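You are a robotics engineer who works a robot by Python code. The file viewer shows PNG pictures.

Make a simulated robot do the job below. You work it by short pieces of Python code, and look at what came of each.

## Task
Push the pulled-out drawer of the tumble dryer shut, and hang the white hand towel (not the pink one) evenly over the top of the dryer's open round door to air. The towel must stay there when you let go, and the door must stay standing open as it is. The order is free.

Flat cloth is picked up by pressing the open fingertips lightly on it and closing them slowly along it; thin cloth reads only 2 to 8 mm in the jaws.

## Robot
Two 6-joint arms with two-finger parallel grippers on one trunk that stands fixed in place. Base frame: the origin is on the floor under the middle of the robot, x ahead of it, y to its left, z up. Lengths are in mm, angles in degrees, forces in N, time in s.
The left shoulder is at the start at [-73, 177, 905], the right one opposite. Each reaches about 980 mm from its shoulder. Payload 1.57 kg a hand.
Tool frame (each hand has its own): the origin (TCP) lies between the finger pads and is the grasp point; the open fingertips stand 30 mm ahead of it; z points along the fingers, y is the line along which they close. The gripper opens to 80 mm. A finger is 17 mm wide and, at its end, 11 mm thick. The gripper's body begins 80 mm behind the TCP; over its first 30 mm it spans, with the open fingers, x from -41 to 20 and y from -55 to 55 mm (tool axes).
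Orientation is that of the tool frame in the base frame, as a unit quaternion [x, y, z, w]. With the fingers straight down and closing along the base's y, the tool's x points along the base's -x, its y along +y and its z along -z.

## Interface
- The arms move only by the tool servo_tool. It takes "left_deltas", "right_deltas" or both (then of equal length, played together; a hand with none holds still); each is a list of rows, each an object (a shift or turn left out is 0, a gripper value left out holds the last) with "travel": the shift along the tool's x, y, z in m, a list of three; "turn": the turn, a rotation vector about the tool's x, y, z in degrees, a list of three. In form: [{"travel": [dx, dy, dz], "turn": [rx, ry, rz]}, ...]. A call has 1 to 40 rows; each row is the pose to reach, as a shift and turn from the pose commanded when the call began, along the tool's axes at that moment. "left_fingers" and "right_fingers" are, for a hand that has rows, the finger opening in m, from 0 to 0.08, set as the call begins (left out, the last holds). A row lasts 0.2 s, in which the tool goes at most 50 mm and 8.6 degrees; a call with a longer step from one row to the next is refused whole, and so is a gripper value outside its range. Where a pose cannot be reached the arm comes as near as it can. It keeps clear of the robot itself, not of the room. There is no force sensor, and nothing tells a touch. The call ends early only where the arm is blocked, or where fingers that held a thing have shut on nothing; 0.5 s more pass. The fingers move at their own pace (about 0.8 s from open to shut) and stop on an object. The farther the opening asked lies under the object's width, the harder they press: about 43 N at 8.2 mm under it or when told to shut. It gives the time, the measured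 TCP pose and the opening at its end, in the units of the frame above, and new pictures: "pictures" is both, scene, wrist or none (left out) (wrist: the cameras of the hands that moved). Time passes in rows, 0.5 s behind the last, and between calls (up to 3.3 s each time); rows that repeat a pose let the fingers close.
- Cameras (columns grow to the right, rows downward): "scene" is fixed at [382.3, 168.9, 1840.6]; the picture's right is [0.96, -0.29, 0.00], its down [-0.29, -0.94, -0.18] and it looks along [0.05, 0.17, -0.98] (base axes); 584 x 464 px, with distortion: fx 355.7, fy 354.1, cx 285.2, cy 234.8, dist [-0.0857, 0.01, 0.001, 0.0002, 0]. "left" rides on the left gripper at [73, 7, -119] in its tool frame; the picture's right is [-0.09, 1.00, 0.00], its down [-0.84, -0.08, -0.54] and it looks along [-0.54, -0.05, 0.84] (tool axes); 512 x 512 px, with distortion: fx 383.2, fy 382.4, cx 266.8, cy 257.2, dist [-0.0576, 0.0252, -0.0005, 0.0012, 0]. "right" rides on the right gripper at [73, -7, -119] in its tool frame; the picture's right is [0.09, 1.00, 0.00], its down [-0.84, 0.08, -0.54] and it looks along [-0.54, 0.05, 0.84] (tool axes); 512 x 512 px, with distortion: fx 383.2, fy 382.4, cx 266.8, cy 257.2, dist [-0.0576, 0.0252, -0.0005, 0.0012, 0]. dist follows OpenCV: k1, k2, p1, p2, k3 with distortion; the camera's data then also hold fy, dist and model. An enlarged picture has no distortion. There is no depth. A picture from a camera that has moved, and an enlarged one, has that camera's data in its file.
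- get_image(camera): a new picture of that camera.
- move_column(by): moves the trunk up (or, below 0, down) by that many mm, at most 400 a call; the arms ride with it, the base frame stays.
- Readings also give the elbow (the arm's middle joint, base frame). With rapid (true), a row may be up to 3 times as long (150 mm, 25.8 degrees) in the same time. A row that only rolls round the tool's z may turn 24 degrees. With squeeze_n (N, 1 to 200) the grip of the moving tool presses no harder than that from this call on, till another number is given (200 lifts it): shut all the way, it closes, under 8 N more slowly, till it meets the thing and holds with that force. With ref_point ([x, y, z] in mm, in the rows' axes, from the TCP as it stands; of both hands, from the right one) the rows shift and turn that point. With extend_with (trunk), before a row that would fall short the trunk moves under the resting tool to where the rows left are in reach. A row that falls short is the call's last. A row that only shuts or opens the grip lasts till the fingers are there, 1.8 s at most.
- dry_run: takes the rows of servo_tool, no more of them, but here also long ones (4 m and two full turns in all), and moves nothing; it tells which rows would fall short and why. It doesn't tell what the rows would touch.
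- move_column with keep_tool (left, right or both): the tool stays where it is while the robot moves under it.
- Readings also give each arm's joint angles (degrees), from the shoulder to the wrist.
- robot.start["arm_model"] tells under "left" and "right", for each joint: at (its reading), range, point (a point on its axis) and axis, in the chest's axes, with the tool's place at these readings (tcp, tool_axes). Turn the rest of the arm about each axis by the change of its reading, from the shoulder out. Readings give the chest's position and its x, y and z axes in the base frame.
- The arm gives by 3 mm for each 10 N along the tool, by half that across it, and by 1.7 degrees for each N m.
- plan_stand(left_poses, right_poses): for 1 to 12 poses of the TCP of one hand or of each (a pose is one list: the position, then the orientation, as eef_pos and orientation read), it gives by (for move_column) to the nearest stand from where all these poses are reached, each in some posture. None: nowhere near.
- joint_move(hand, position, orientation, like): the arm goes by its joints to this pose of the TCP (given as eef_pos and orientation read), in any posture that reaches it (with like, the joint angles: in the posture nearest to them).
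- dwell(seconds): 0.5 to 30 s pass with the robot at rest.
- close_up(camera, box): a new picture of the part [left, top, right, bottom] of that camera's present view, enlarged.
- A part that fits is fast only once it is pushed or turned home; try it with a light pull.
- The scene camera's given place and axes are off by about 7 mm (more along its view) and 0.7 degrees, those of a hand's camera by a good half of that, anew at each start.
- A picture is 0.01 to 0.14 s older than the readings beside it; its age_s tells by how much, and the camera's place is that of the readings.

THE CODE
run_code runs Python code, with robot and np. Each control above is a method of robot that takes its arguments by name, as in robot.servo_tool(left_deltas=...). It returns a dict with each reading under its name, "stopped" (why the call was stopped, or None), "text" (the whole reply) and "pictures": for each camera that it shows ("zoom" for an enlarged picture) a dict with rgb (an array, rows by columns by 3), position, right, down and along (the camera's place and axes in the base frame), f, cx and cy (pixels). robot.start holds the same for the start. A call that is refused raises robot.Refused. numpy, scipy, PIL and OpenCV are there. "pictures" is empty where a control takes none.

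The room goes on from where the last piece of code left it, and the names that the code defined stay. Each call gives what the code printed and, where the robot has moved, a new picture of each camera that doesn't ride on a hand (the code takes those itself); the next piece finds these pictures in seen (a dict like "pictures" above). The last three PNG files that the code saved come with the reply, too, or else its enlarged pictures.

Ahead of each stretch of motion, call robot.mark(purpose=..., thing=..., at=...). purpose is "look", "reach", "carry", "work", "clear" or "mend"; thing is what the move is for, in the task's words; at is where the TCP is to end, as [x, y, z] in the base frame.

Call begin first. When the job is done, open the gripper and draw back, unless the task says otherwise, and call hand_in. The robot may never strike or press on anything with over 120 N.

Request:
begin()

```text
The code runs in /workdir/runs/start0.
t: 0.0
left_eef_pos: [375.8, 394.0, 1100.6]
left_orientation: [0.001, 1.0, 0.0, 0.0]
left_grip_width: 80.0
left_joint angles: [30.8, 7.9, 0.0, 61.3, 5.5, 80.8, -31.3]
left_elbow: [30.3, 200.3, 1230.1]
right_eef_pos: [480.1, 4.1, 1109.5]
right_orientation: [0.0, 1.0, 0.0, 0.0]
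right_grip_width: 80.0
right_joint angles: [-21.1, 31.2, 0.0, 44.4, -3.9, 80.0, 21.4]
right_elbow: [144.3, -112.1, 1163.7]
trunk travel left (down, up): [-187.0, 140.0]
chest position: [-102.8, -0.5, 910.2]
chest axes: [[0.9826, 0.0, -0.1857], [0.0, 1.0, 0.0], [0.1857, 0.0, 0.9826]]
at 0 s; pictures: scene
```

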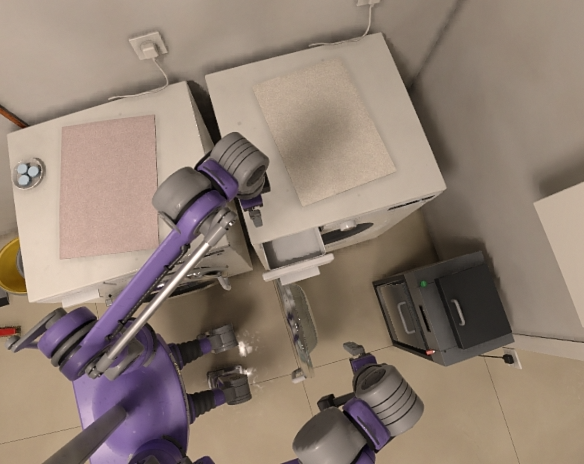

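```python
import json, numpy as np
from PIL import Image
print(robot.start.keys())
print(robot.start['arm_model'])
print(robot.start['text'])
P={}
for c in ['scene','left','right']:
    r=robot.get_image(camera=c)
    p=r['pictures'][c]; P[c]=p
    print(c,{k:v for k,v in p.items() if k!='rgb'})
    im=Image.fromarray(p['rgb']); im=im.resize((im.width*2,im.height*2),Image.LANCZOS); im.save(f'{c}.png')
```

```text
dict_keys(['stopped', 'text', 't', 'left_eef_pos', 'left_orientation', 'left_grip_width', 'left_joint angles', 'left_elbow', 'right_eef_pos', 'right_orientation', 'right_grip_width', 'right_joint angles', 'right_elbow', 'trunk travel left (down, up)', 'chest position', 'chest axes', 'pictures', 'arm_model'])
{'left': {'at': [30.84, 7.88, 0.0, 61.26, 5.52, 80.82, -31.29], 'range': [[-129.0, 129.0], [-52.0, 84.0], [0.0, 0.0], [28.0, 167.0], [-164.0, 164.0], [-115.0, 115.0], [-172.0, 172.0]], 'point': [[30.0, 176.6, -161.9], [30.0, 176.6, 0.0], [42.1, 183.8, 102.0], [70.4, 200.7, 340.0], [308.9, 343.1, 492.3], [394.8, 394.4, 492.3], [406.8, 394.4, 428.4]], 'axis': [[0.0, 0.0, 1.0], [0.0, 0.0, 0.0], [0.0, 0.0, 0.0], [0.0, 0.0, 0.0], [-0.8586, -0.5127, 0.0], [-0.5103, 0.8546, -0.0963], [-0.1857, -0.0002, 0.9826]], 'slides': [False, False, False, False, False, False, False], 'tcp': [435.6, 394.4, 276.1], 'tool_axes': [[-0.9826, 0.0, -0.1857], [-0.0001, 1.0, 0.0002], [0.1857, 0.0002, -0.9826]]}, 'right': {'at': [-21.06, 31.21, 0.0, 44.4, -3.89, 80.0, 21.41], 'range': [[-129.0, 129.0], [-52.0, 84.0], [0.0, 0.0], [28.0, 167.0], [-164.0, 164.0], [-115.0, 115.0], [-172.0, 172.0]], 'point': [[30.0, -176.6, -161.9], [30.0, -176.6, 0.0], [79.8, -157.4, 88.1], [196.0, -112.6, 293.5], [402.8, -33.0, 519.9], [496.1, 3.0, 519.9], [508.2, 3.0, 456.0]], 'axis': [[0.0, 0.0, -1.0],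 [0.0, 0.0, 0.0], [0.0, 0.0, 0.0], [0.0, 0.0, 0.0], [0.9332, 0.3594, 0.0], [-0.3586, 0.931, -0.0679], [0.186, 0.0, -0.9826]], 'slides': [False, False, False, False, False, False, False], 'tcp': [537.1, 3.0, 303.7], 'tool_axes': [[-0.9826, 0.0, -0.186], [0.0, 1.0, 0.0], [0.186, 0.0, -0.9826]]}}
t: 0.0
left_eef_pos: [375.8, 394.0, 1100.6]
left_orientation: [0.001, 1.0, 0.0, 0.0]
left_grip_width: 80.0
left_joint angles: [30.8, 7.9, 0.0, 61.3, 5.5, 80.8, -31.3]
left_elbow: [30.3, 200.3, 1230.1]
right_eef_pos: [480.1, 4.1, 1109.5]
right_orientation: [0.0, 1.0, 0.0, 0.0]
right_grip_width: 80.0
right_joint angles: [-21.1, 31.2, 0.0, 44.4, -3.9, 80.0, 21.4]
right_elbow: [144.3, -112.1, 1163.7]
trunk travel left (down, up): [-187.0, 140.0]
chest position: [-102.8, -0.5, 910.2]
chest axes: [[0.9826, 0.0, -0.1857], [0.0, 1.0, 0.0], [0.1857, 0.0, 0.9826]]
scene {'position': array([ 382.3,  168.9, 1840.6]), 'right': array([ 0.9567, -0.2911,  0.    ]), 'down': array([-0.2866, -0.9419, -0.1753]), 'along': array([ 0.051 ,  0.1677, -0.9845]), 'f': 355.7, 'cx': 285.2, 'cy': 234.8, 'fy': 354.1, 'dist': array([-0.0857,  0.01  ,  0.001 ,  0.0002,  0.    ]), 'model': 'radial', 'age_s': 0.119}
left {'position': array([ 302.7,  400.4, 1218.8]), 'right': array([9.270e-02, 9.957e-01, 2.000e-04]), 'down': array([ 0.837 , -0.078 ,  0.5416]), 'along': array([ 0.5394, -0.05  , -0.8407]), 'f': 383.2, 'cx': 266.8, 'cy': 257.2, 'fy': 382.4, 'dist': array([-0.0576,  0.0252, -0.0005,  0.0012,  0.    ]), 'model': 'radial', 'age_s': 0.12}
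right {'position': array([ 407.3,   -4.1, 1228.9]), 'right': array([-0.0922,  0.9958, -0.0014]), 'down': array([0.8366, 0.0782, 0.5421]), 'along': array([ 0.5399,  0.0489, -0.8403]), 'f': 383.2, 'cx': 266.8, 'cy': 257.2, 'fy': 382.4, 'dist': array([-0.0576,  0.0252, -0.0005,  0.0012,  0.    ]), 'model': 'radial', 'age_s': 0.118}
at 0 s; pictures: scene.png, left.png, right.png
```

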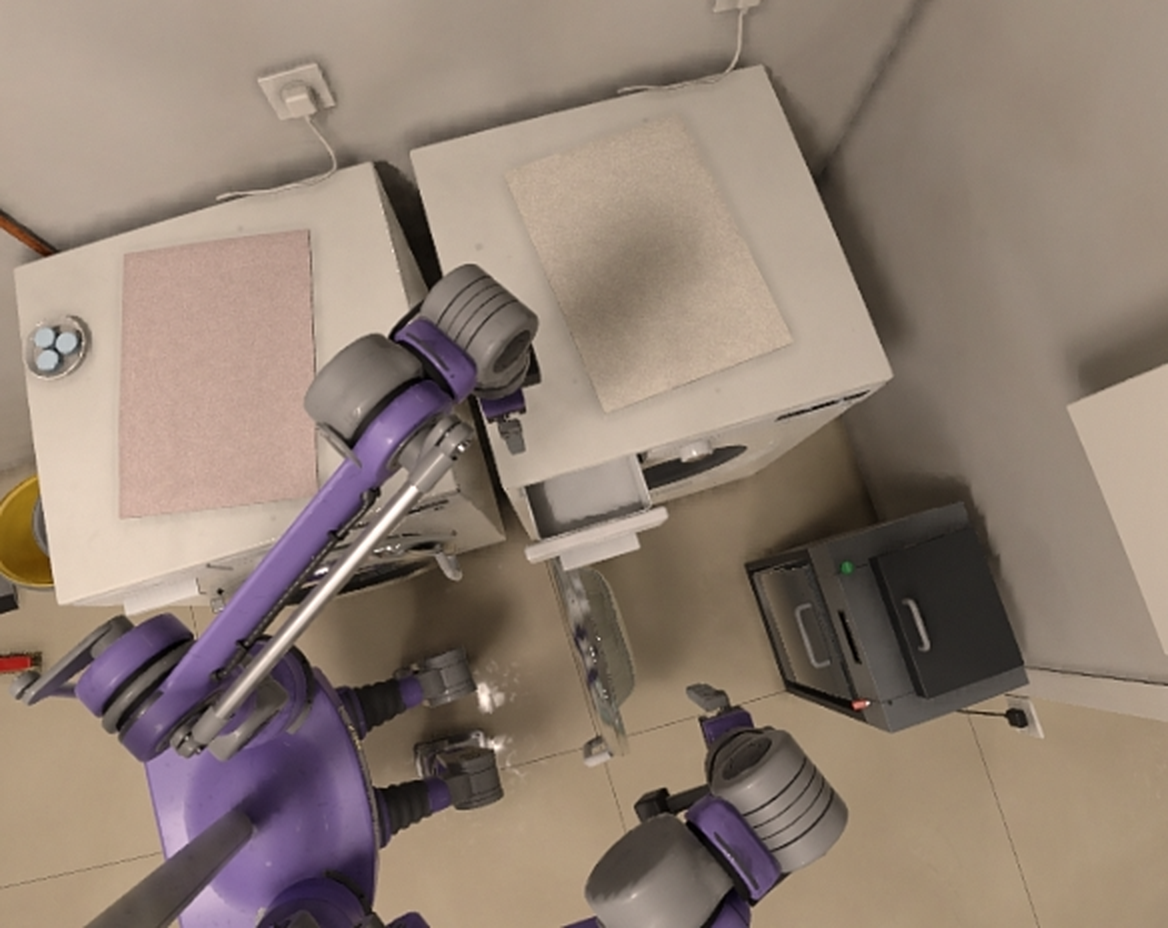

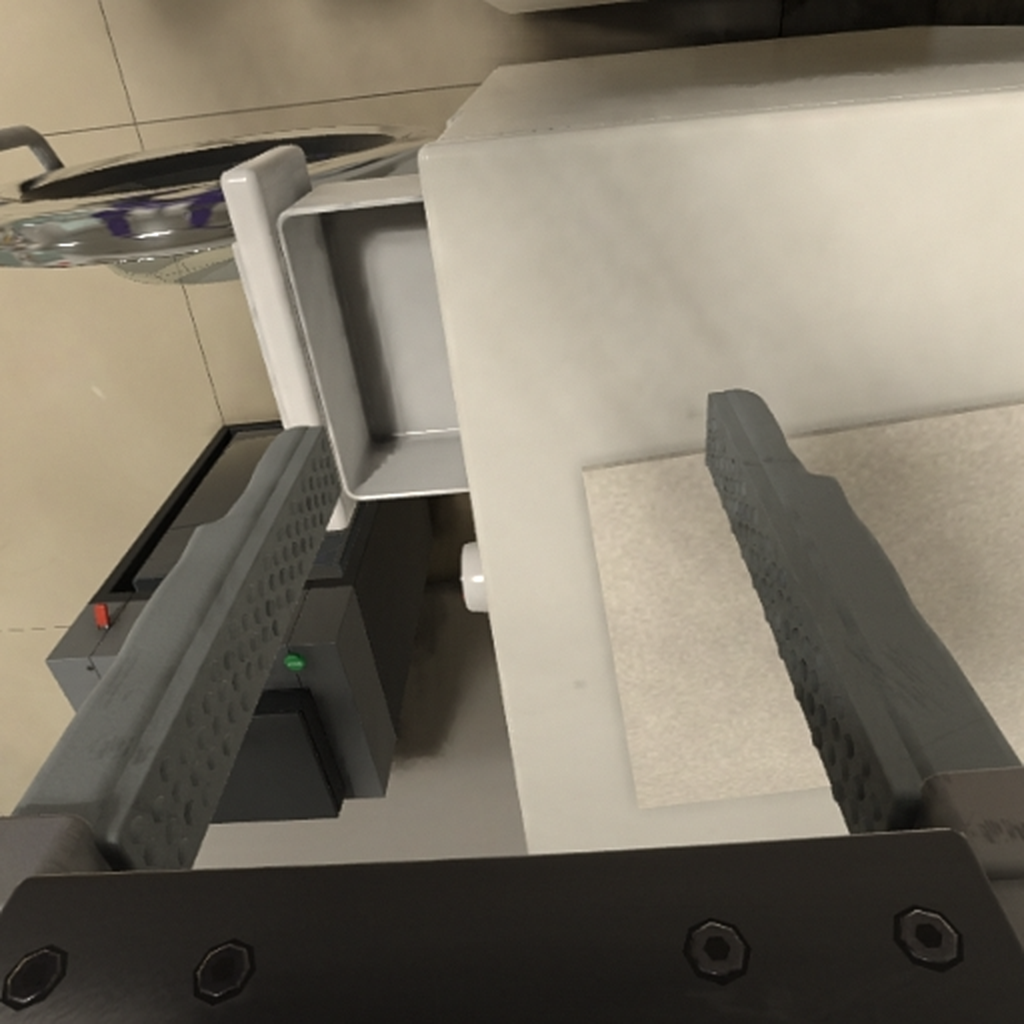

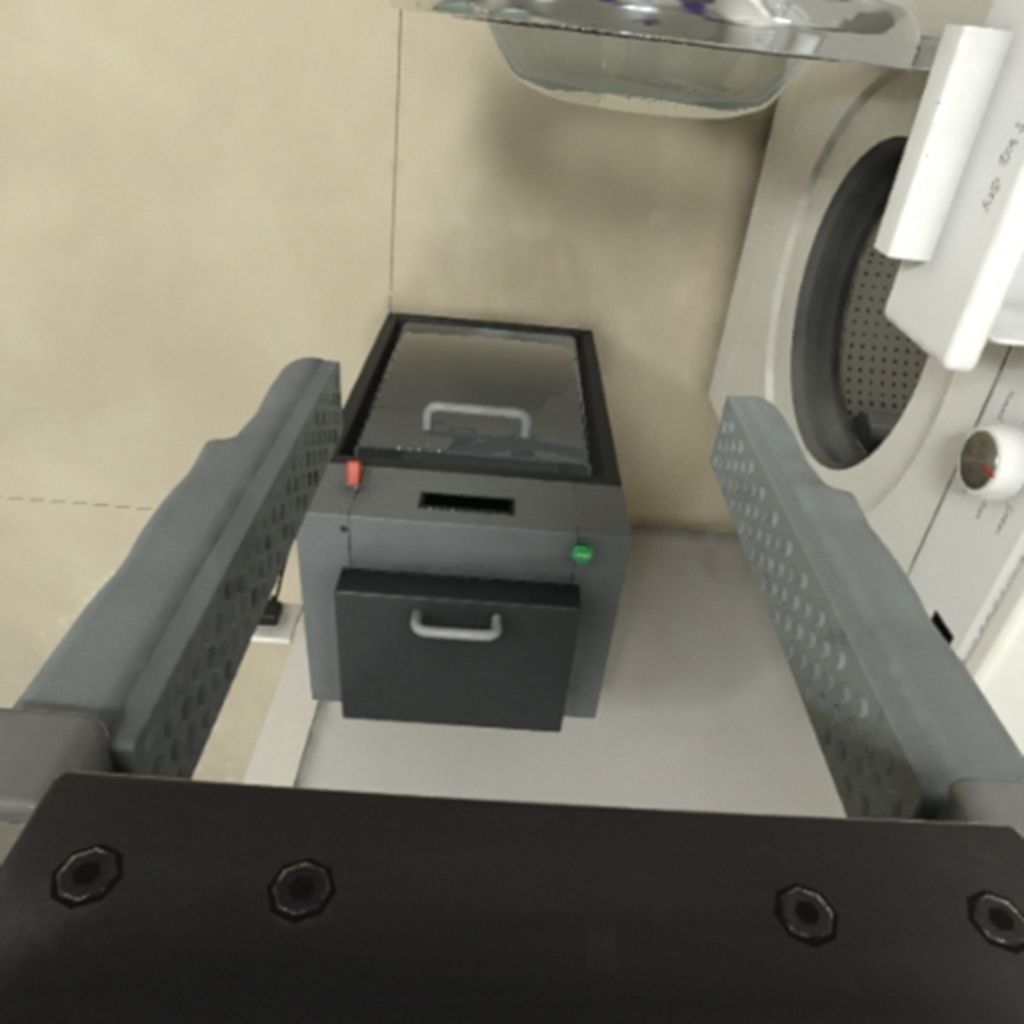

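```python
import cv2
Z={}
def zoom(cam,box,name):
    r=robot.close_up(camera=cam,box=box)
    p=r['pictures']['zoom']; Z[name]=p
    print(name,p['rgb'].shape,{k:v for k,v in p.items() if k!='rgb'})
    Image.fromarray(p['rgb']).save(name+'.png')
    return p
zoom('scene',[230,210,410,390],'s_door')
zoom('scene',[190,20,460,250],'s_top')
zoom('left',[0,30,256,286],'l_door')
```

```text
s_door (462, 584, 3) {'position': array([ 382.3,  168.9, 1840.6]), 'right': array([ 0.9567, -0.2911,  0.    ]), 'down': array([-0.2866, -0.9419, -0.1753]), 'along': array([ 0.051 ,  0.1677, -0.9845]), 'f': 887.3, 'cx': 202.2, 'cy': 62.8, 'age_s': 0.119}
s_top (462, 584, 3) {'position': array([ 382.3,  168.9, 1840.6]), 'right': array([ 0.9567, -0.2911,  0.    ]), 'down': array([-0.2866, -0.9419, -0.1753]), 'along': array([ 0.051 ,  0.1677, -0.9845]), 'f': 673.4, 'cx': 210.7, 'cy': 432.6, 'age_s': 0.119}
l_door (512, 512, 3) {'position': array([ 302.7,  400.4, 1218.8]), 'right': array([9.270e-02, 9.957e-01, 2.000e-04]), 'down': array([ 0.837 , -0.078 ,  0.5416]), 'along': array([ 0.5394, -0.05  , -0.8407]), 'f': 739.5, 'cx': 532.9, 'cy': 454.1, 'age_s': 0.12}
at 0 s; pictures: s_door.png, s_top.png, l_door.png
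```

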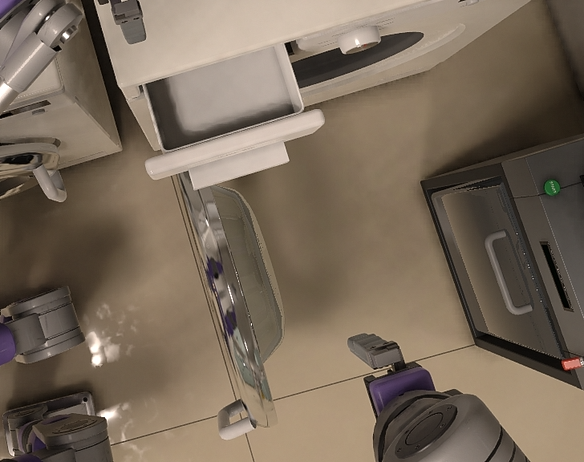

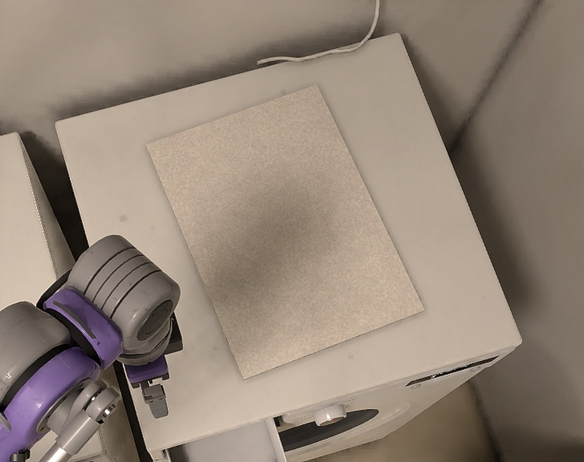

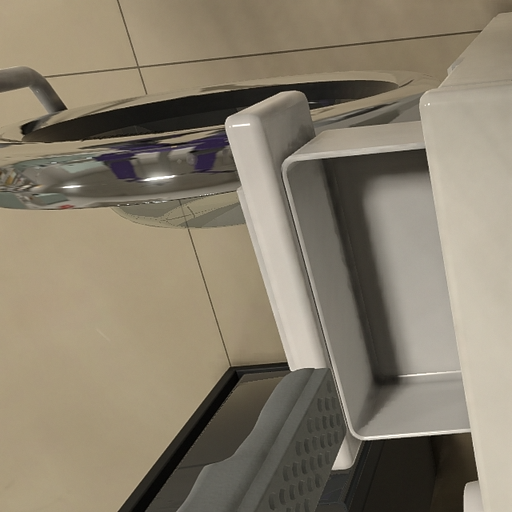

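```python
def ray(p,u,v):
    if 'dist' in p and p.get('dist') is not None:
        K=np.array([[p['f'],0,p['cx']],[0,p.get('fy',p['f']),p['cy']],[0,0,1]])
        x,y=cv2.undistortPoints(np.array([[[u,v]]],float),K,np.array(p['dist'],float))[0,0]
    else:
        x=(u-p['cx'])/p['f']; y=(v-p['cy'])/p['f']
    d=np.array(p['along'])+x*np.array(p['right'])+y*np.array(p['down'])
    return np.array(p['position'],float),d/np.linalg.norm(d)
def onplane(p,u,v,val,ax=2):
    o,d=ray(p,u,v); return o+d*(val-o[ax])/d[ax]
def tri(*obs):
    A=np.zeros((3,3));b=np.zeros(3);rs=[]
    for p,u,v in obs:
        o,d=ray(p,u,v);M=np.eye(3)-np.outer(d,d);A+=M;b+=M@o;rs.append((o,M))
    X=np.linalg.solve(A,b)
    return X.round(1),[round(float(np.linalg.norm(M@(X-o))),1) for o,M in rs]
def proj(p,X):
    X=np.atleast_2d(X)-np.array(p['position'])
    c=np.stack([X@p['right'],X@p['down'],X@p['along']],1)
    K=np.array([[p['f'],0,p['cx']],[0,p.get('fy',p['f']),p['cy']],[0,0,1]])
    d=np.array(p['dist'],float) if p.get('dist') is not None else np.zeros(5)
    return cv2.projectPoints(c,np.zeros(3),np.zeros(3),K,d)[0][:,0]
S,L,Rr=P['scene'],P['left'],P['right']
print('towel near-left',tri((Z['s_top'],245,379),(L,583/2,468/2)))
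print('towel near-right',tri((Z['s_top'],424,310),(L,639/2,808/2)))
print('top corner',tri((Z['s_door'],119,88),(Z['l_door'],423,93)))
print('drawer front left top',tri((Z['s_door'],147,168),(Z['l_door'],228,120)))
print('drawer front right top',tri((Z['s_door'],323,119),(Rr,958/2,366/2)))
print('green',tri((Z['s_door'],552,187),(L,294/2,662/2),(Rr,582/2,553/2)))
print('green LR',tri((L,294/2,662/2),(Rr,582/2,553/2)))
zoom('scene',[250,225,350,305],'s_dr')
zoom('right',[180,0,512,250],'r_door')
zoom('scene',[255,275,345,395],'s_door2')
```

```text
towel near-left (array([509.1, 405. , 850.4]), [3.9, 3.9])
towel near-right (array([803.4, 429. , 856.4]), [4.8, 4.8])
top corner (array([339. , 342.4, 832.9]), [5.0, 5.0])
drawer front left top (array([343.3, 245.1, 825.7]), [4.1, 4.1])
drawer front right top (array([543.1, 238.6, 840.1]), [3.2, 3.2])
green (array([856.8,  80.9, 605.5]), [8.6, 7.2, 7.5])
green LR (array([853.7,  86.1, 608.7]), [5.7, 5.7])
s_dr (462, 584, 3) {'position': array([ 382.3,  168.9, 1840.6]), 'right': array([ 0.9567, -0.2911,  0.    ]), 'down': array([-0.2866, -0.9419, -0.1753]), 'along': array([ 0.051 ,  0.1677, -0.9845]), 'f': 2034.2, 'cx': 206.6, 'cy': 56.4, 'age_s': 0.119}
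r_door (512, 512, 3) {'position': array([ 407.3,   -4.1, 1228.9]), 'right': array([-0.0922,  0.9958, -0.0014]), 'down': array([0.8366, 0.0782, 0.5421]), 'along': array([ 0.5399,  0.0489, -0.8403]), 'f': 574.8, 'cx': 133.6, 'cy': 416.4, 'age_s': 0.118}
s_door2 (462, 584, 3) {'position': array([ 382.3,  168.9, 1840.6]), 'right': array([ 0.9567, -0.2911,  0.    ]), 'down': array([-0.2866, -0.9419, -0.1753]), 'along': array([ 0.051 ,  0.1677, -0.9845]), 'f': 1330.3, 'cx': 235.4, 'cy': -151.4, 'age_s': 0.119}
at 0 s; pictures: s_dr.png, r_door.png, s_door2.png
```

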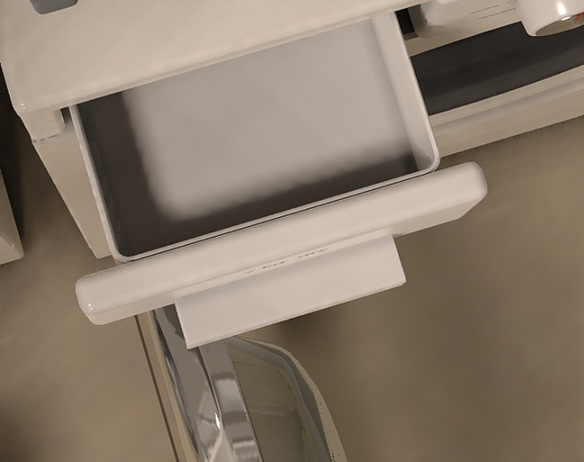

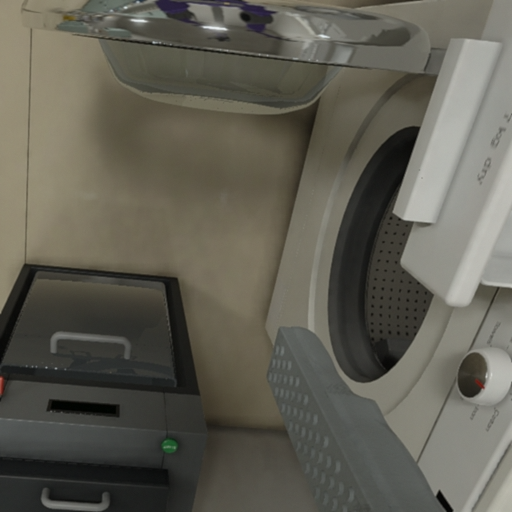

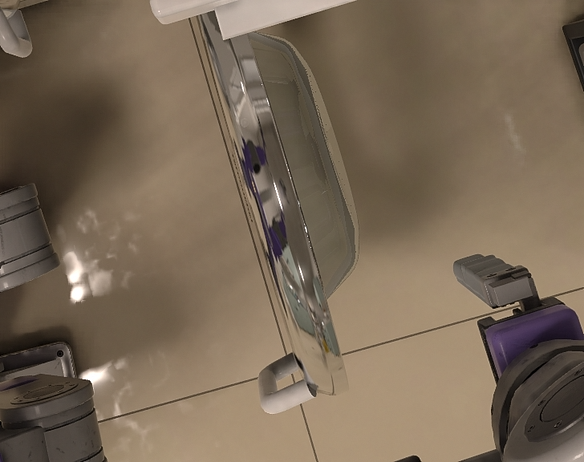

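```python
zoom('left',[0,40,130,170],'l_door2')
zoom('left',[110,20,250,160],'l_door3')
zoom('right',[370,0,512,142],'r_door2')
for n,uv in dict(a=(147,146),b=(317,84),c=(424,310),d=(245,379)).items():
    print(n,onplane(Z['s_top'],*uv,852).round(1))
for uv in [(55,121),(399,33),(522,343),(149,452)]:
    print(onplane(Z['s_top'],*uv,850).round(1))
```

```text
l_door2 (512, 512, 3) {'position': array([ 302.7,  400.4, 1218.8]), 'right': array([9.270e-02, 9.957e-01, 2.000e-04]), 'down': array([ 0.837 , -0.078 ,  0.5416]), 'along': array([ 0.5394, -0.05  , -0.8407]), 'f': 1424.0, 'cx': 1025.8, 'cy': 837.4, 'age_s': 0.12}
l_door3 (512, 512, 3) {'position': array([ 302.7,  400.4, 1218.8]), 'right': array([9.270e-02, 9.957e-01, 2.000e-04]), 'down': array([ 0.837 , -0.078 ,  0.5416]), 'along': array([ 0.5394, -0.05  , -0.8407]), 'f': 1343.7, 'cx': 568.2, 'cy': 854.8, 'age_s': 0.12}
r_door2 (512, 512, 3) {'position': array([ 407.3,   -4.1, 1228.9]), 'right': array([-0.0922,  0.9958, -0.0014]), 'down': array([0.8366, 0.0782, 0.5421]), 'along': array([ 0.5399,  0.0489, -0.8403]), 'f': 1317.0, 'cx': -356.2, 'cy': 911.7, 'age_s': 0.118}
a [471.9 816.6 852. ]
b [769.9 842.9 852. ]
c [803.9 425.2 852. ]
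d [507.1 401.  852. ]
[341.1 904.5 850. ]
[932.  894.8 850. ]
[930.  332.2 850. ]
[337.3 336.3 850. ]
at 0 s; pictures: l_door2.png, l_door3.png, r_door2.png
```

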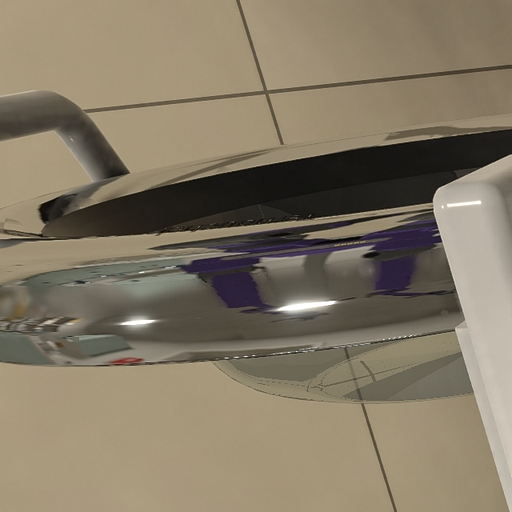

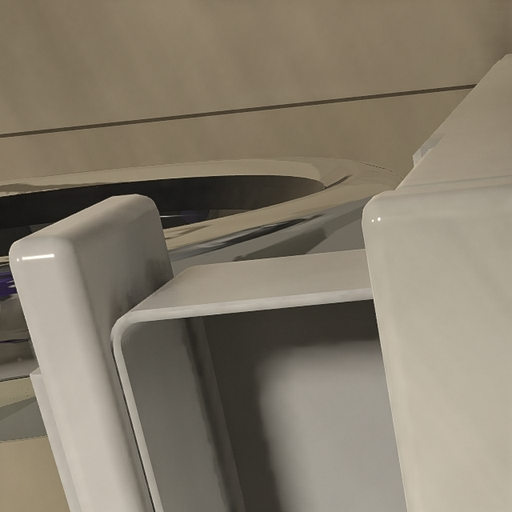

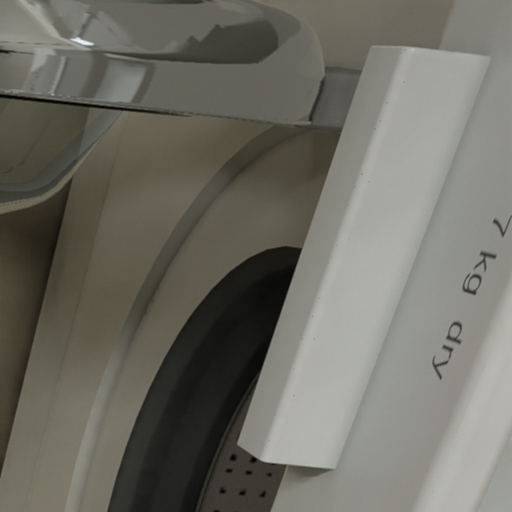

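```python
from scipy.spatial.transform import Rotation as Rot
def ori(az,tilt,roll=0):
    # fingers down, leaning by tilt toward azimuth az; roll about the tool's z
    R0=np.array([[-1,0,0],[0,1,0],[0,0,-1.]])
    return Rot.from_euler('z',az,degrees=True).as_matrix()@Rot.from_euler('y',-tilt,degrees=True).as_matrix()@R0@Rot.from_euler('z',roll,degrees=True).as_matrix()
def pose(p,R): return [float(v) for v in p]+[float(v) for v in Rot.from_matrix(R).as_quat()]
def ps(l=None,r=None):
    kw={}
    if l: kw['left_poses']=l
    if r: kw['right_poses']=r
    try: return robot.plan_stand(**kw)['text']
    except robot.Refused as e: return 'REF '+str(e)
for name,p,az in [('mid',(653,445,880),20),('C',(770,455,880),18),('ctr',(638,621,880),30),('D',(540,435,880),20)]:
    for t in (0,20,40):
        print('L',name,t,ps(l=[pose(p,ori(az,t))]))
for name,p,az in [('D',(540,435,880),45),('mid',(653,445,880),40)]:
    for t in (0,20,40,55):
        print('R',name,t,ps(r=[pose(p,ori(az,t))]))
```

```text
L mid 0 by: None
L mid 20 by: 100.0
L mid 40 by: 100.0
L C 0 by: None
L C 20 by: None
L C 40 by: None
L ctr 0 by: None
L ctr 20 by: None
L ctr 40 by: 100.0
L D 0 by: 100.0
L D 20 by: 100.0
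L D 40 by: 0.0
R D 0 by: None
R D 20 by: None
R D 40 by: 100.0
R D 55 by: 100.0
R mid 0 by: None
R mid 20 by: None
R mid 40 by: None
R mid 55 by: None
at 0 s; pictures: scene
```

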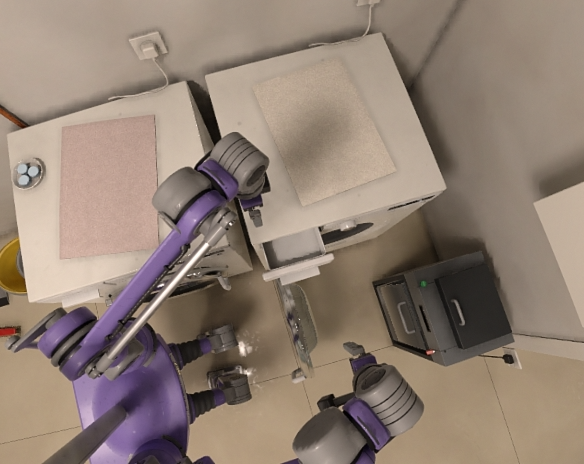

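```python
ST=dict(robot.start)
def cur(h): return np.array(ST[h+'_eef_pos'],float),Rot.from_quat(ST[h+'_orientation']).as_matrix()
def rows_from(h,poses,start=None):
    p0,R0=start or cur(h)
    return [dict(travel=(R0.T@(np.array(p)-p0)/1000).tolist(),turn=Rot.from_matrix(R0.T@R).as_rotvec(degrees=True).tolist()) for p,R in poses]
def dry(h,poses):
    try: return robot.dry_run(**{h+'_deltas':rows_from(h,poses)})['text']
    except robot.Refused as e: return 'REF '+str(e)
def ik(h,p,R,chest=None):
    cp,ca=chest or (np.array(ST['chest position']),np.array(ST['chest axes']))
    w=np.array(p)-220*R[:,2]
    sh=np.array([30,176.6*(1 if h=='left' else -1),0])
    wc=ca@(w-cp)-sh
    yaw=np.arctan2(wc[1],wc[0]); r=np.hypot(wc[0],wc[1])-100; z=wc[2]
    d=np.hypot(r,z); a,b=343.2,316.8
    if d>a+b: return dict(short=round(d-a-b))
    th=np.arctan2(r,z)
    j2=th-np.arccos((a*a+d*d-b*b)/(2*a*d)); j4=th+np.arccos((b*b+d*d-a*a)/(2*b*d))
    e=np.array([np.cos(yaw),np.sin(yaw),0]); zz=np.array([0,0,1.])
    el=sh+a*(np.sin(j2)*e+np.cos(j2)*zz); w0=el+b*(np.sin(j4)*e+np.cos(j4)*zz)
    tz=ca@R[:,2]; tx=ca@R[:,0]; s=np.cross(zz,e)
    j6=np.degrees(np.arccos(tz@e)); j5=np.degrees(np.arctan2(-tz@s,-tz@zz))
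    n=np.cross(e,tz); n/=np.linalg.norm(n); ty=ca@R[:,1]
    j7=np.degrees(np.arctan2(np.cross(n,ty)@(-tz),n@ty))
    sg=1 if h=='left' else -1
    return dict(j=np.round([sg*np.degrees(yaw),np.degrees(j2),np.degrees(j4),sg*j5,j6,sg*j7],1).tolist(),d=round(d),elbow=(ca.T@el+cp).round().tolist(),w0=(ca.T@w0+cp).round().tolist(),wrist=w.round().tolist())
print(ik('left',*cur('left')));print(ik('right',*cur('right')))
for h,name,p,az,ts in [('left','mid',(653,445,880),20,(10,20,30)),('left','C',(770,455,880),18,(40,50,60)),('right','D',(540,435,880),45,(30,40,50))]:
    for t in ts:
        print(h,name,t,ik(h,p,ori(az,t)),'\n   ',dry(h,[(p,ori(az,t))]))
```

```text
{'j': [30.9, 7.8, 61.3, 5.5, 80.8, -31.5], 'd': 589, 'elbow': [29.0, 200.0, 1231.0], 'w0': [291.0, 343.0, 1337.0], 'wrist': [376.0, 394.0, 1321.0]}
{'j': [-21.3, 31.1, 44.4, -3.9, 80.0, 21.6], 'd': 656, 'elbow': [144.0, -113.0, 1163.0], 'w0': [389.0, -32.0, 1347.0], 'wrist': [480.0, 4.0, 1330.0]}
left mid 10 {'short': 11} 
    left hand would fall short: row 1 (row 1: the arm is stretched; short by 28.0 mm and 2.0 degrees; the last pose is in reach with the trunk moved by 50.0 mm; with extend_with the robot looks for a place from which the rows are in reach)
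left mid 20 {'j': [21.7, 45.9, 78.8, 4.8, 60.1, -2.4], 'd': 633, 'elbow': [196.0, 267.0, 1097.0], 'w0': [491.0, 382.0, 1104.0], 'wrist': [582.0, 419.0, 1087.0]} 
    every row is in reach
left mid 30 {'j': [21.7, 37.5, 88.8, 5.3, 50.1, -2.6], 'd': 595, 'elbow': [168.0, 253.0, 1136.0], 'w0': [458.0, 370.0, 1088.0], 'wrist': [550.0, 407.0, 1071.0]} 
    every row is in reach
left C 40 {'short': 8} 
    left hand would fall short: row 1 (row 1: the arm is stretched; short by 19.0 mm and 2.0 degrees; the last pose is in reach with the trunk moved by 50.0 mm; with extend_with the robot looks for a place from which the rows are in reach)
left C 50 {'j': [19.3, 52.7, 83.9, 6.0, 29.9, -3.1], 'd': 636, 'elbow': [218.0, 266.0, 1061.0], 'w0': [517.0, 370.0, 1039.0], 'wrist': [610.0, 403.0, 1021.0]} 
    every row is in reach
left C 60 {'j': [19.1, 48.2, 94.0, 7.2, 19.9, -4.1], 'd': 608, 'elbow': [207.0, 260.0, 1085.0], 'w0': [496.0, 363.0, 1008.0], 'wrist': [589.0, 396.0, 990.0]} 
    every row is in reach
right D 30 {'short': 21} 
    right hand would fall short: row 1 (row 1: the arm is stretched; short by 62.0 mm and 6.0 degrees; the last pose is in reach with the trunk moved by 100.0 mm; with extend_with the robot looks for a place from which the rows are in reach)
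right D 40 {'j': [-47.0, 56.8, 81.1, -10.2, 42.8, 3.6], 'd': 645, 'elbow': [154.0, 33.0, 1053.0], 'w0': [373.0, 262.0, 1061.0], 'wrist': [440.0, 335.0, 1049.0]} 
    every row is in reach
right D 50 {'j': [-46.7, 49.4, 93.1, -11.0, 32.8, 4.1], 'd': 613, 'elbow': [144.0, 13.0, 1091.0], 'w0': [353.0, 243.0, 1034.0], 'wrist': [421.0, 316.0, 1021.0]} 
    every row is in reach
at 0 s; pictures: scene
```

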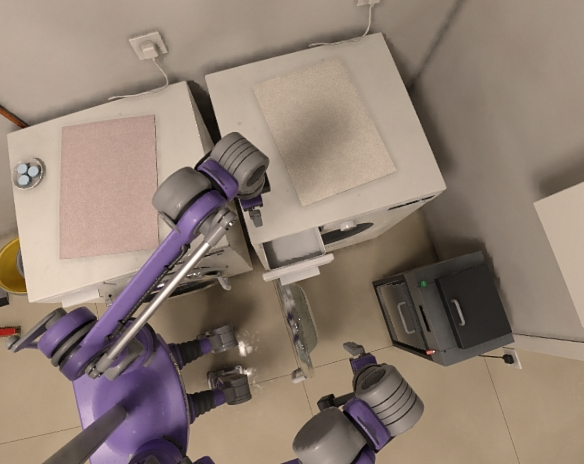

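```python
def zoom(cam,box,name,up=1):
    r=robot.close_up(camera=cam,box=box)
    p=r['pictures']['zoom']; Z[name]=p
    im=Image.fromarray(p['rgb'])
    if up!=1: im=im.resize((im.width*up,im.height*up),Image.LANCZOS)
    im.save(name+'.png')
    return p
zoom('scene',[235,150,410,290],'s_a',2)
zoom('left',[130,200,350,420],'l_a',2)
zoom('scene',[290,320,440,440],'s_b',2)
```

```text
at 0 s; pictures: s_a.png, l_a.png, s_b.png
```

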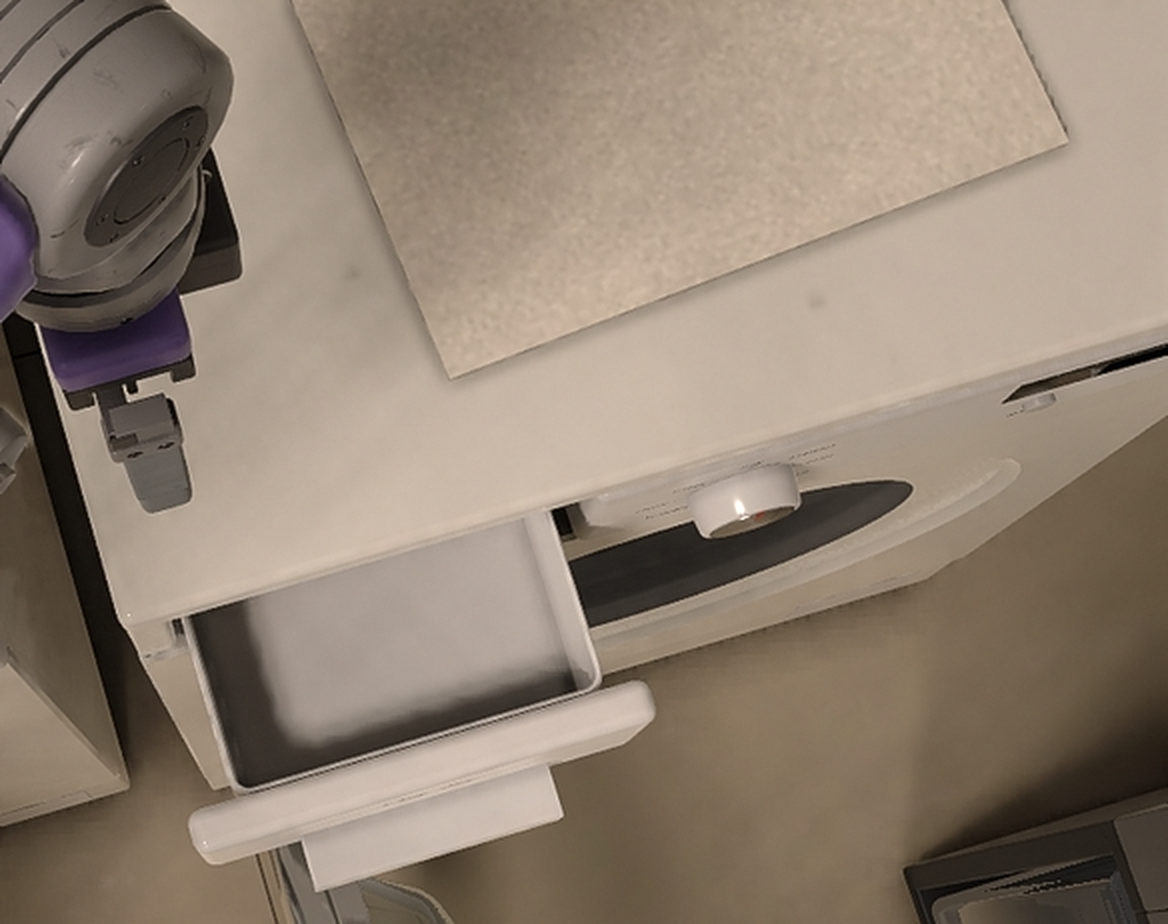

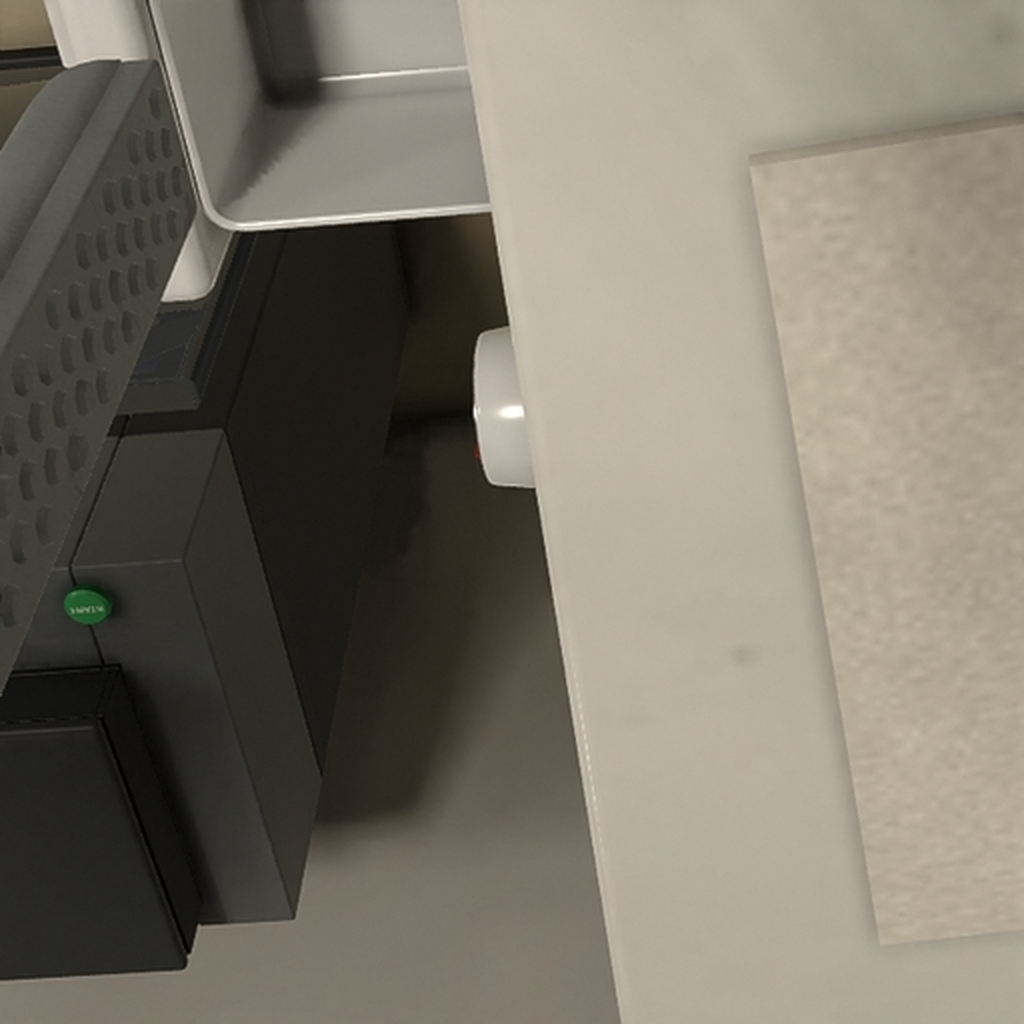

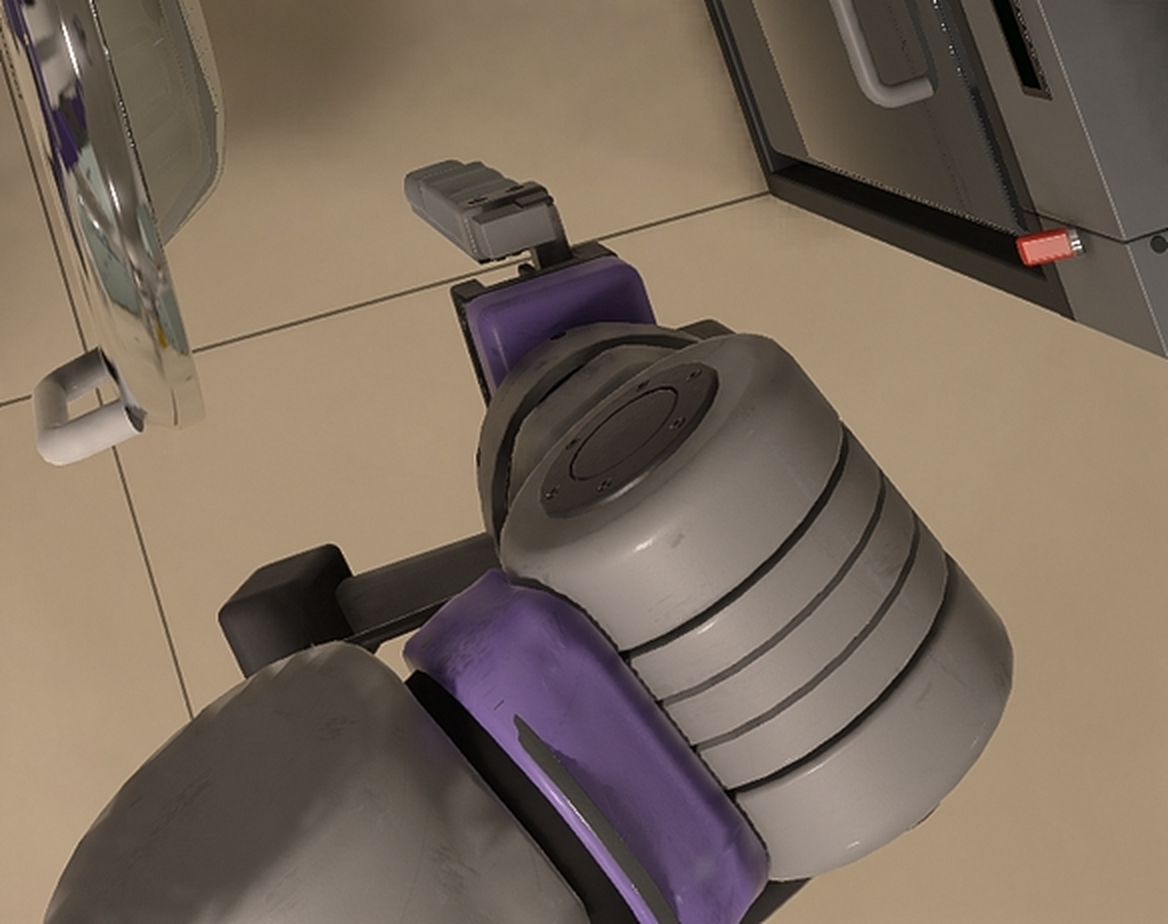

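```python
from scipy.optimize import least_squares
h2=lambda u,v:((u+.5)/2-.5,(v+.5)/2-.5)
obs={
'D':[('s',Z['s_a'],*h2(450,379)),('l',Z['l_a'],*h2(751,165))],
'C':[('s',Z['s_a'],*h2(1067,142)),('l',Z['l_a'],*h2(880,945))],
'spot1':[('s',Z['s_a'],*h2(817,301)),('l',Z['l_a'],*h2(744,655))],
'spot2':[('s',Z['s_a'],*h2(352,271)),('l',Z['l_a'],*h2(1003,34))],
'green':[('s',Z['s_door'],552,187),('l',Z['l_a'],*h2(86,608)),('r',Z['r_door'],170,447)],
'red':[('s',Z['s_b'],*h2(1045,246)),('l',L,*h2(101,616)),('r',Rr,*h2(354,474))],
'hl':[('s',Z['s_dr'],188,348),('r',Z['r_door2'],405,47)],
'hr':[('s',Z['s_dr'],405,283),('r',Z['r_door2'],264,461)],
'hl0':[('s',Z['s_dr'],175,300),('r',Z['r_door2'],490,55)],
'hr0':[('s',Z['s_dr'],392,235),('r',Z['r_door2'],334,468)],
'tile':[('s',Z['s_b'],*h2(94,378)),('l',Z['l_door2'],266,92)],
'corner':[('s',Z['s_a'],*h2(129,615)),('l',Z['l_door3'],378,220)],
'knobred':[('s',Z['s_a'],*h2(760,517)),('l',Z['l_a'],*h2(478,453)),('r',Z['r_door'],480,385)],
'ftL':[('s',Z['s_a'],*h2(170,508))],
'ftR':[('s',Z['s_b'],*h2(436,164))],
}
names=list(obs)
known={'ftL':np.array([375.8,394-40-9,1100.6-29]),'ftR':np.array([480.1,4.1+40+10,1109.5-27])}
def adj(p,c):
    q=dict(p);Rm=Rot.from_rotvec(c[3:],degrees=True).as_matrix()
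    q['position']=np.array(p['position'])+c[:3]
    for k in('right','down','along'): q[k]=Rm@np.array(p[k])
    return q
X0=np.array([known[n] if n in known else tri(*[o[1:] for o in obs[n]])[0] for n in names])
def res(x):
    C=dict(s=x[:6],l=x[6:12],r=x[12:18]);X=dict(zip(names,x[18:].reshape(-1,3)));r=[]
    for n in names:
        for c,p,u,v in obs[n]:
            r+=list((proj(adj(p,C[c]),X[n])[0]-[u,v])/p['f']/0.0012)
    r+=list(C['s']/[4,4,7,.4,.4,.4])+list(C['l']/[2.3,2.3,3,.25,.25,.25])+list(C['r']/[2.3,2.3,3,.25,.25,.25])
    for n in known: r+=list((X[n]-known[n])/1.5)
    r+=[X['tile'][2]/1,(X['D'][2]-X['C'][2])/.5,(X['spot1'][2]-X['spot2'][2])/.5,(X['D'][2]-X['spot2'][2]-4)/1,(X['hl'][2]-X['hr'][2])/.5,(X['hl0'][2]-X['hr0'][2])/.5,(X['corner'][2]-X['spot2'][2]+.5)/1]
    return np.array(r)
sol=least_squares(res,np.r_[np.zeros(18),X0.ravel()])
print(sol.cost,sol.x[:18].reshape(3,6).round(2))
cov=np.linalg.inv(sol.jac.T@sol.jac);sd=np.sqrt(np.diag(cov))[18:].reshape(-1,3)
for n,X,s in zip(names,sol.x[18:].reshape(-1,3),sd): print(n,X.round(1),s.round(1))
CS,CL,CR=sol.x[:6],sol.x[6:12],sol.x[12:18]
zt=sol.x[20]
for n,uv in dict(A=(147,146),B=(317,84),C=(424,310),D=(245,379)).items():
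    print(n,onplane(adj(Z['s_top'],CS),*uv,zt).round(1))
for uv in [(55,121),(399,33),(522,343),(149,452)]:
    print(onplane(adj(Z['s_top'],CS),*uv,zt-6).round(1))
```

```text
9.116180840198457 [[ 0.84  3.43 -6.44  0.44 -0.15  0.1 ]
 [-2.42  2.66 -0.09  0.04  0.21 -0.07]
 [ 1.91  0.91  3.01  0.16 -0.2  -0.14]]
D [507.3 410.7 853. ] [1.7 1.8 3.7]
C [804.9 435.5 853.1] [3.3 2.3 3.7]
spot1 [673.7 398.9 848.7] [2.5 2.  3.7]
spot2 [480.7 470.9 848.8] [1.7 2.1 3.7]
green [859.3  87.  605.2] [3.6 2.2 4.9]
red [ 821.6 -153.2  543.5] [3.7 3.  5.5]
hl [387.4 217.4 774.4] [1.5 1.7 4.6]
hr [505.1 217.1 774.4] [1.8 1.8 4.6]
hl0 [387.  243.5 773.1] [1.6 1.8 4.5]
hr0 [505.7 242.4 773.1] [1.8 1.8 4.5]
tile [ 351.1 -182.1   -0. ] [3.5 3.9 1. ]
corner [343.  351.3 848.4] [1.5 1.6 3.8]
knobred [632.5 321.9 795.7] [2.1 1.8 3.5]
ftL [ 375.6  343.1 1071.2] [1.1 1.2 1.5]
ftR [ 480.4   54.  1082.6] [1.2 1.2 1.5]
A [474.  826.2 853. ]
B [771.6 853.7 853. ]
C [804.9 435.8 853. ]
D [509.4 410.9 853. ]
[343.1 917.  847. ]
[936.1 909.4 847. ]
[932.6 344.  847. ]
[340.5 346.9 847. ]
at 0 s; pictures: none, as the robot has not moved
```

```python
zoom('right',[185,0,335,150],'r_d3',2)
zoom('right',[335,0,485,150],'r_d4',2)
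zoom('left',[0,20,240,260],'l_d4',2)
```

```text
at 0 s; pictures: r_d3.png, r_d4.png, l_d4.png
```

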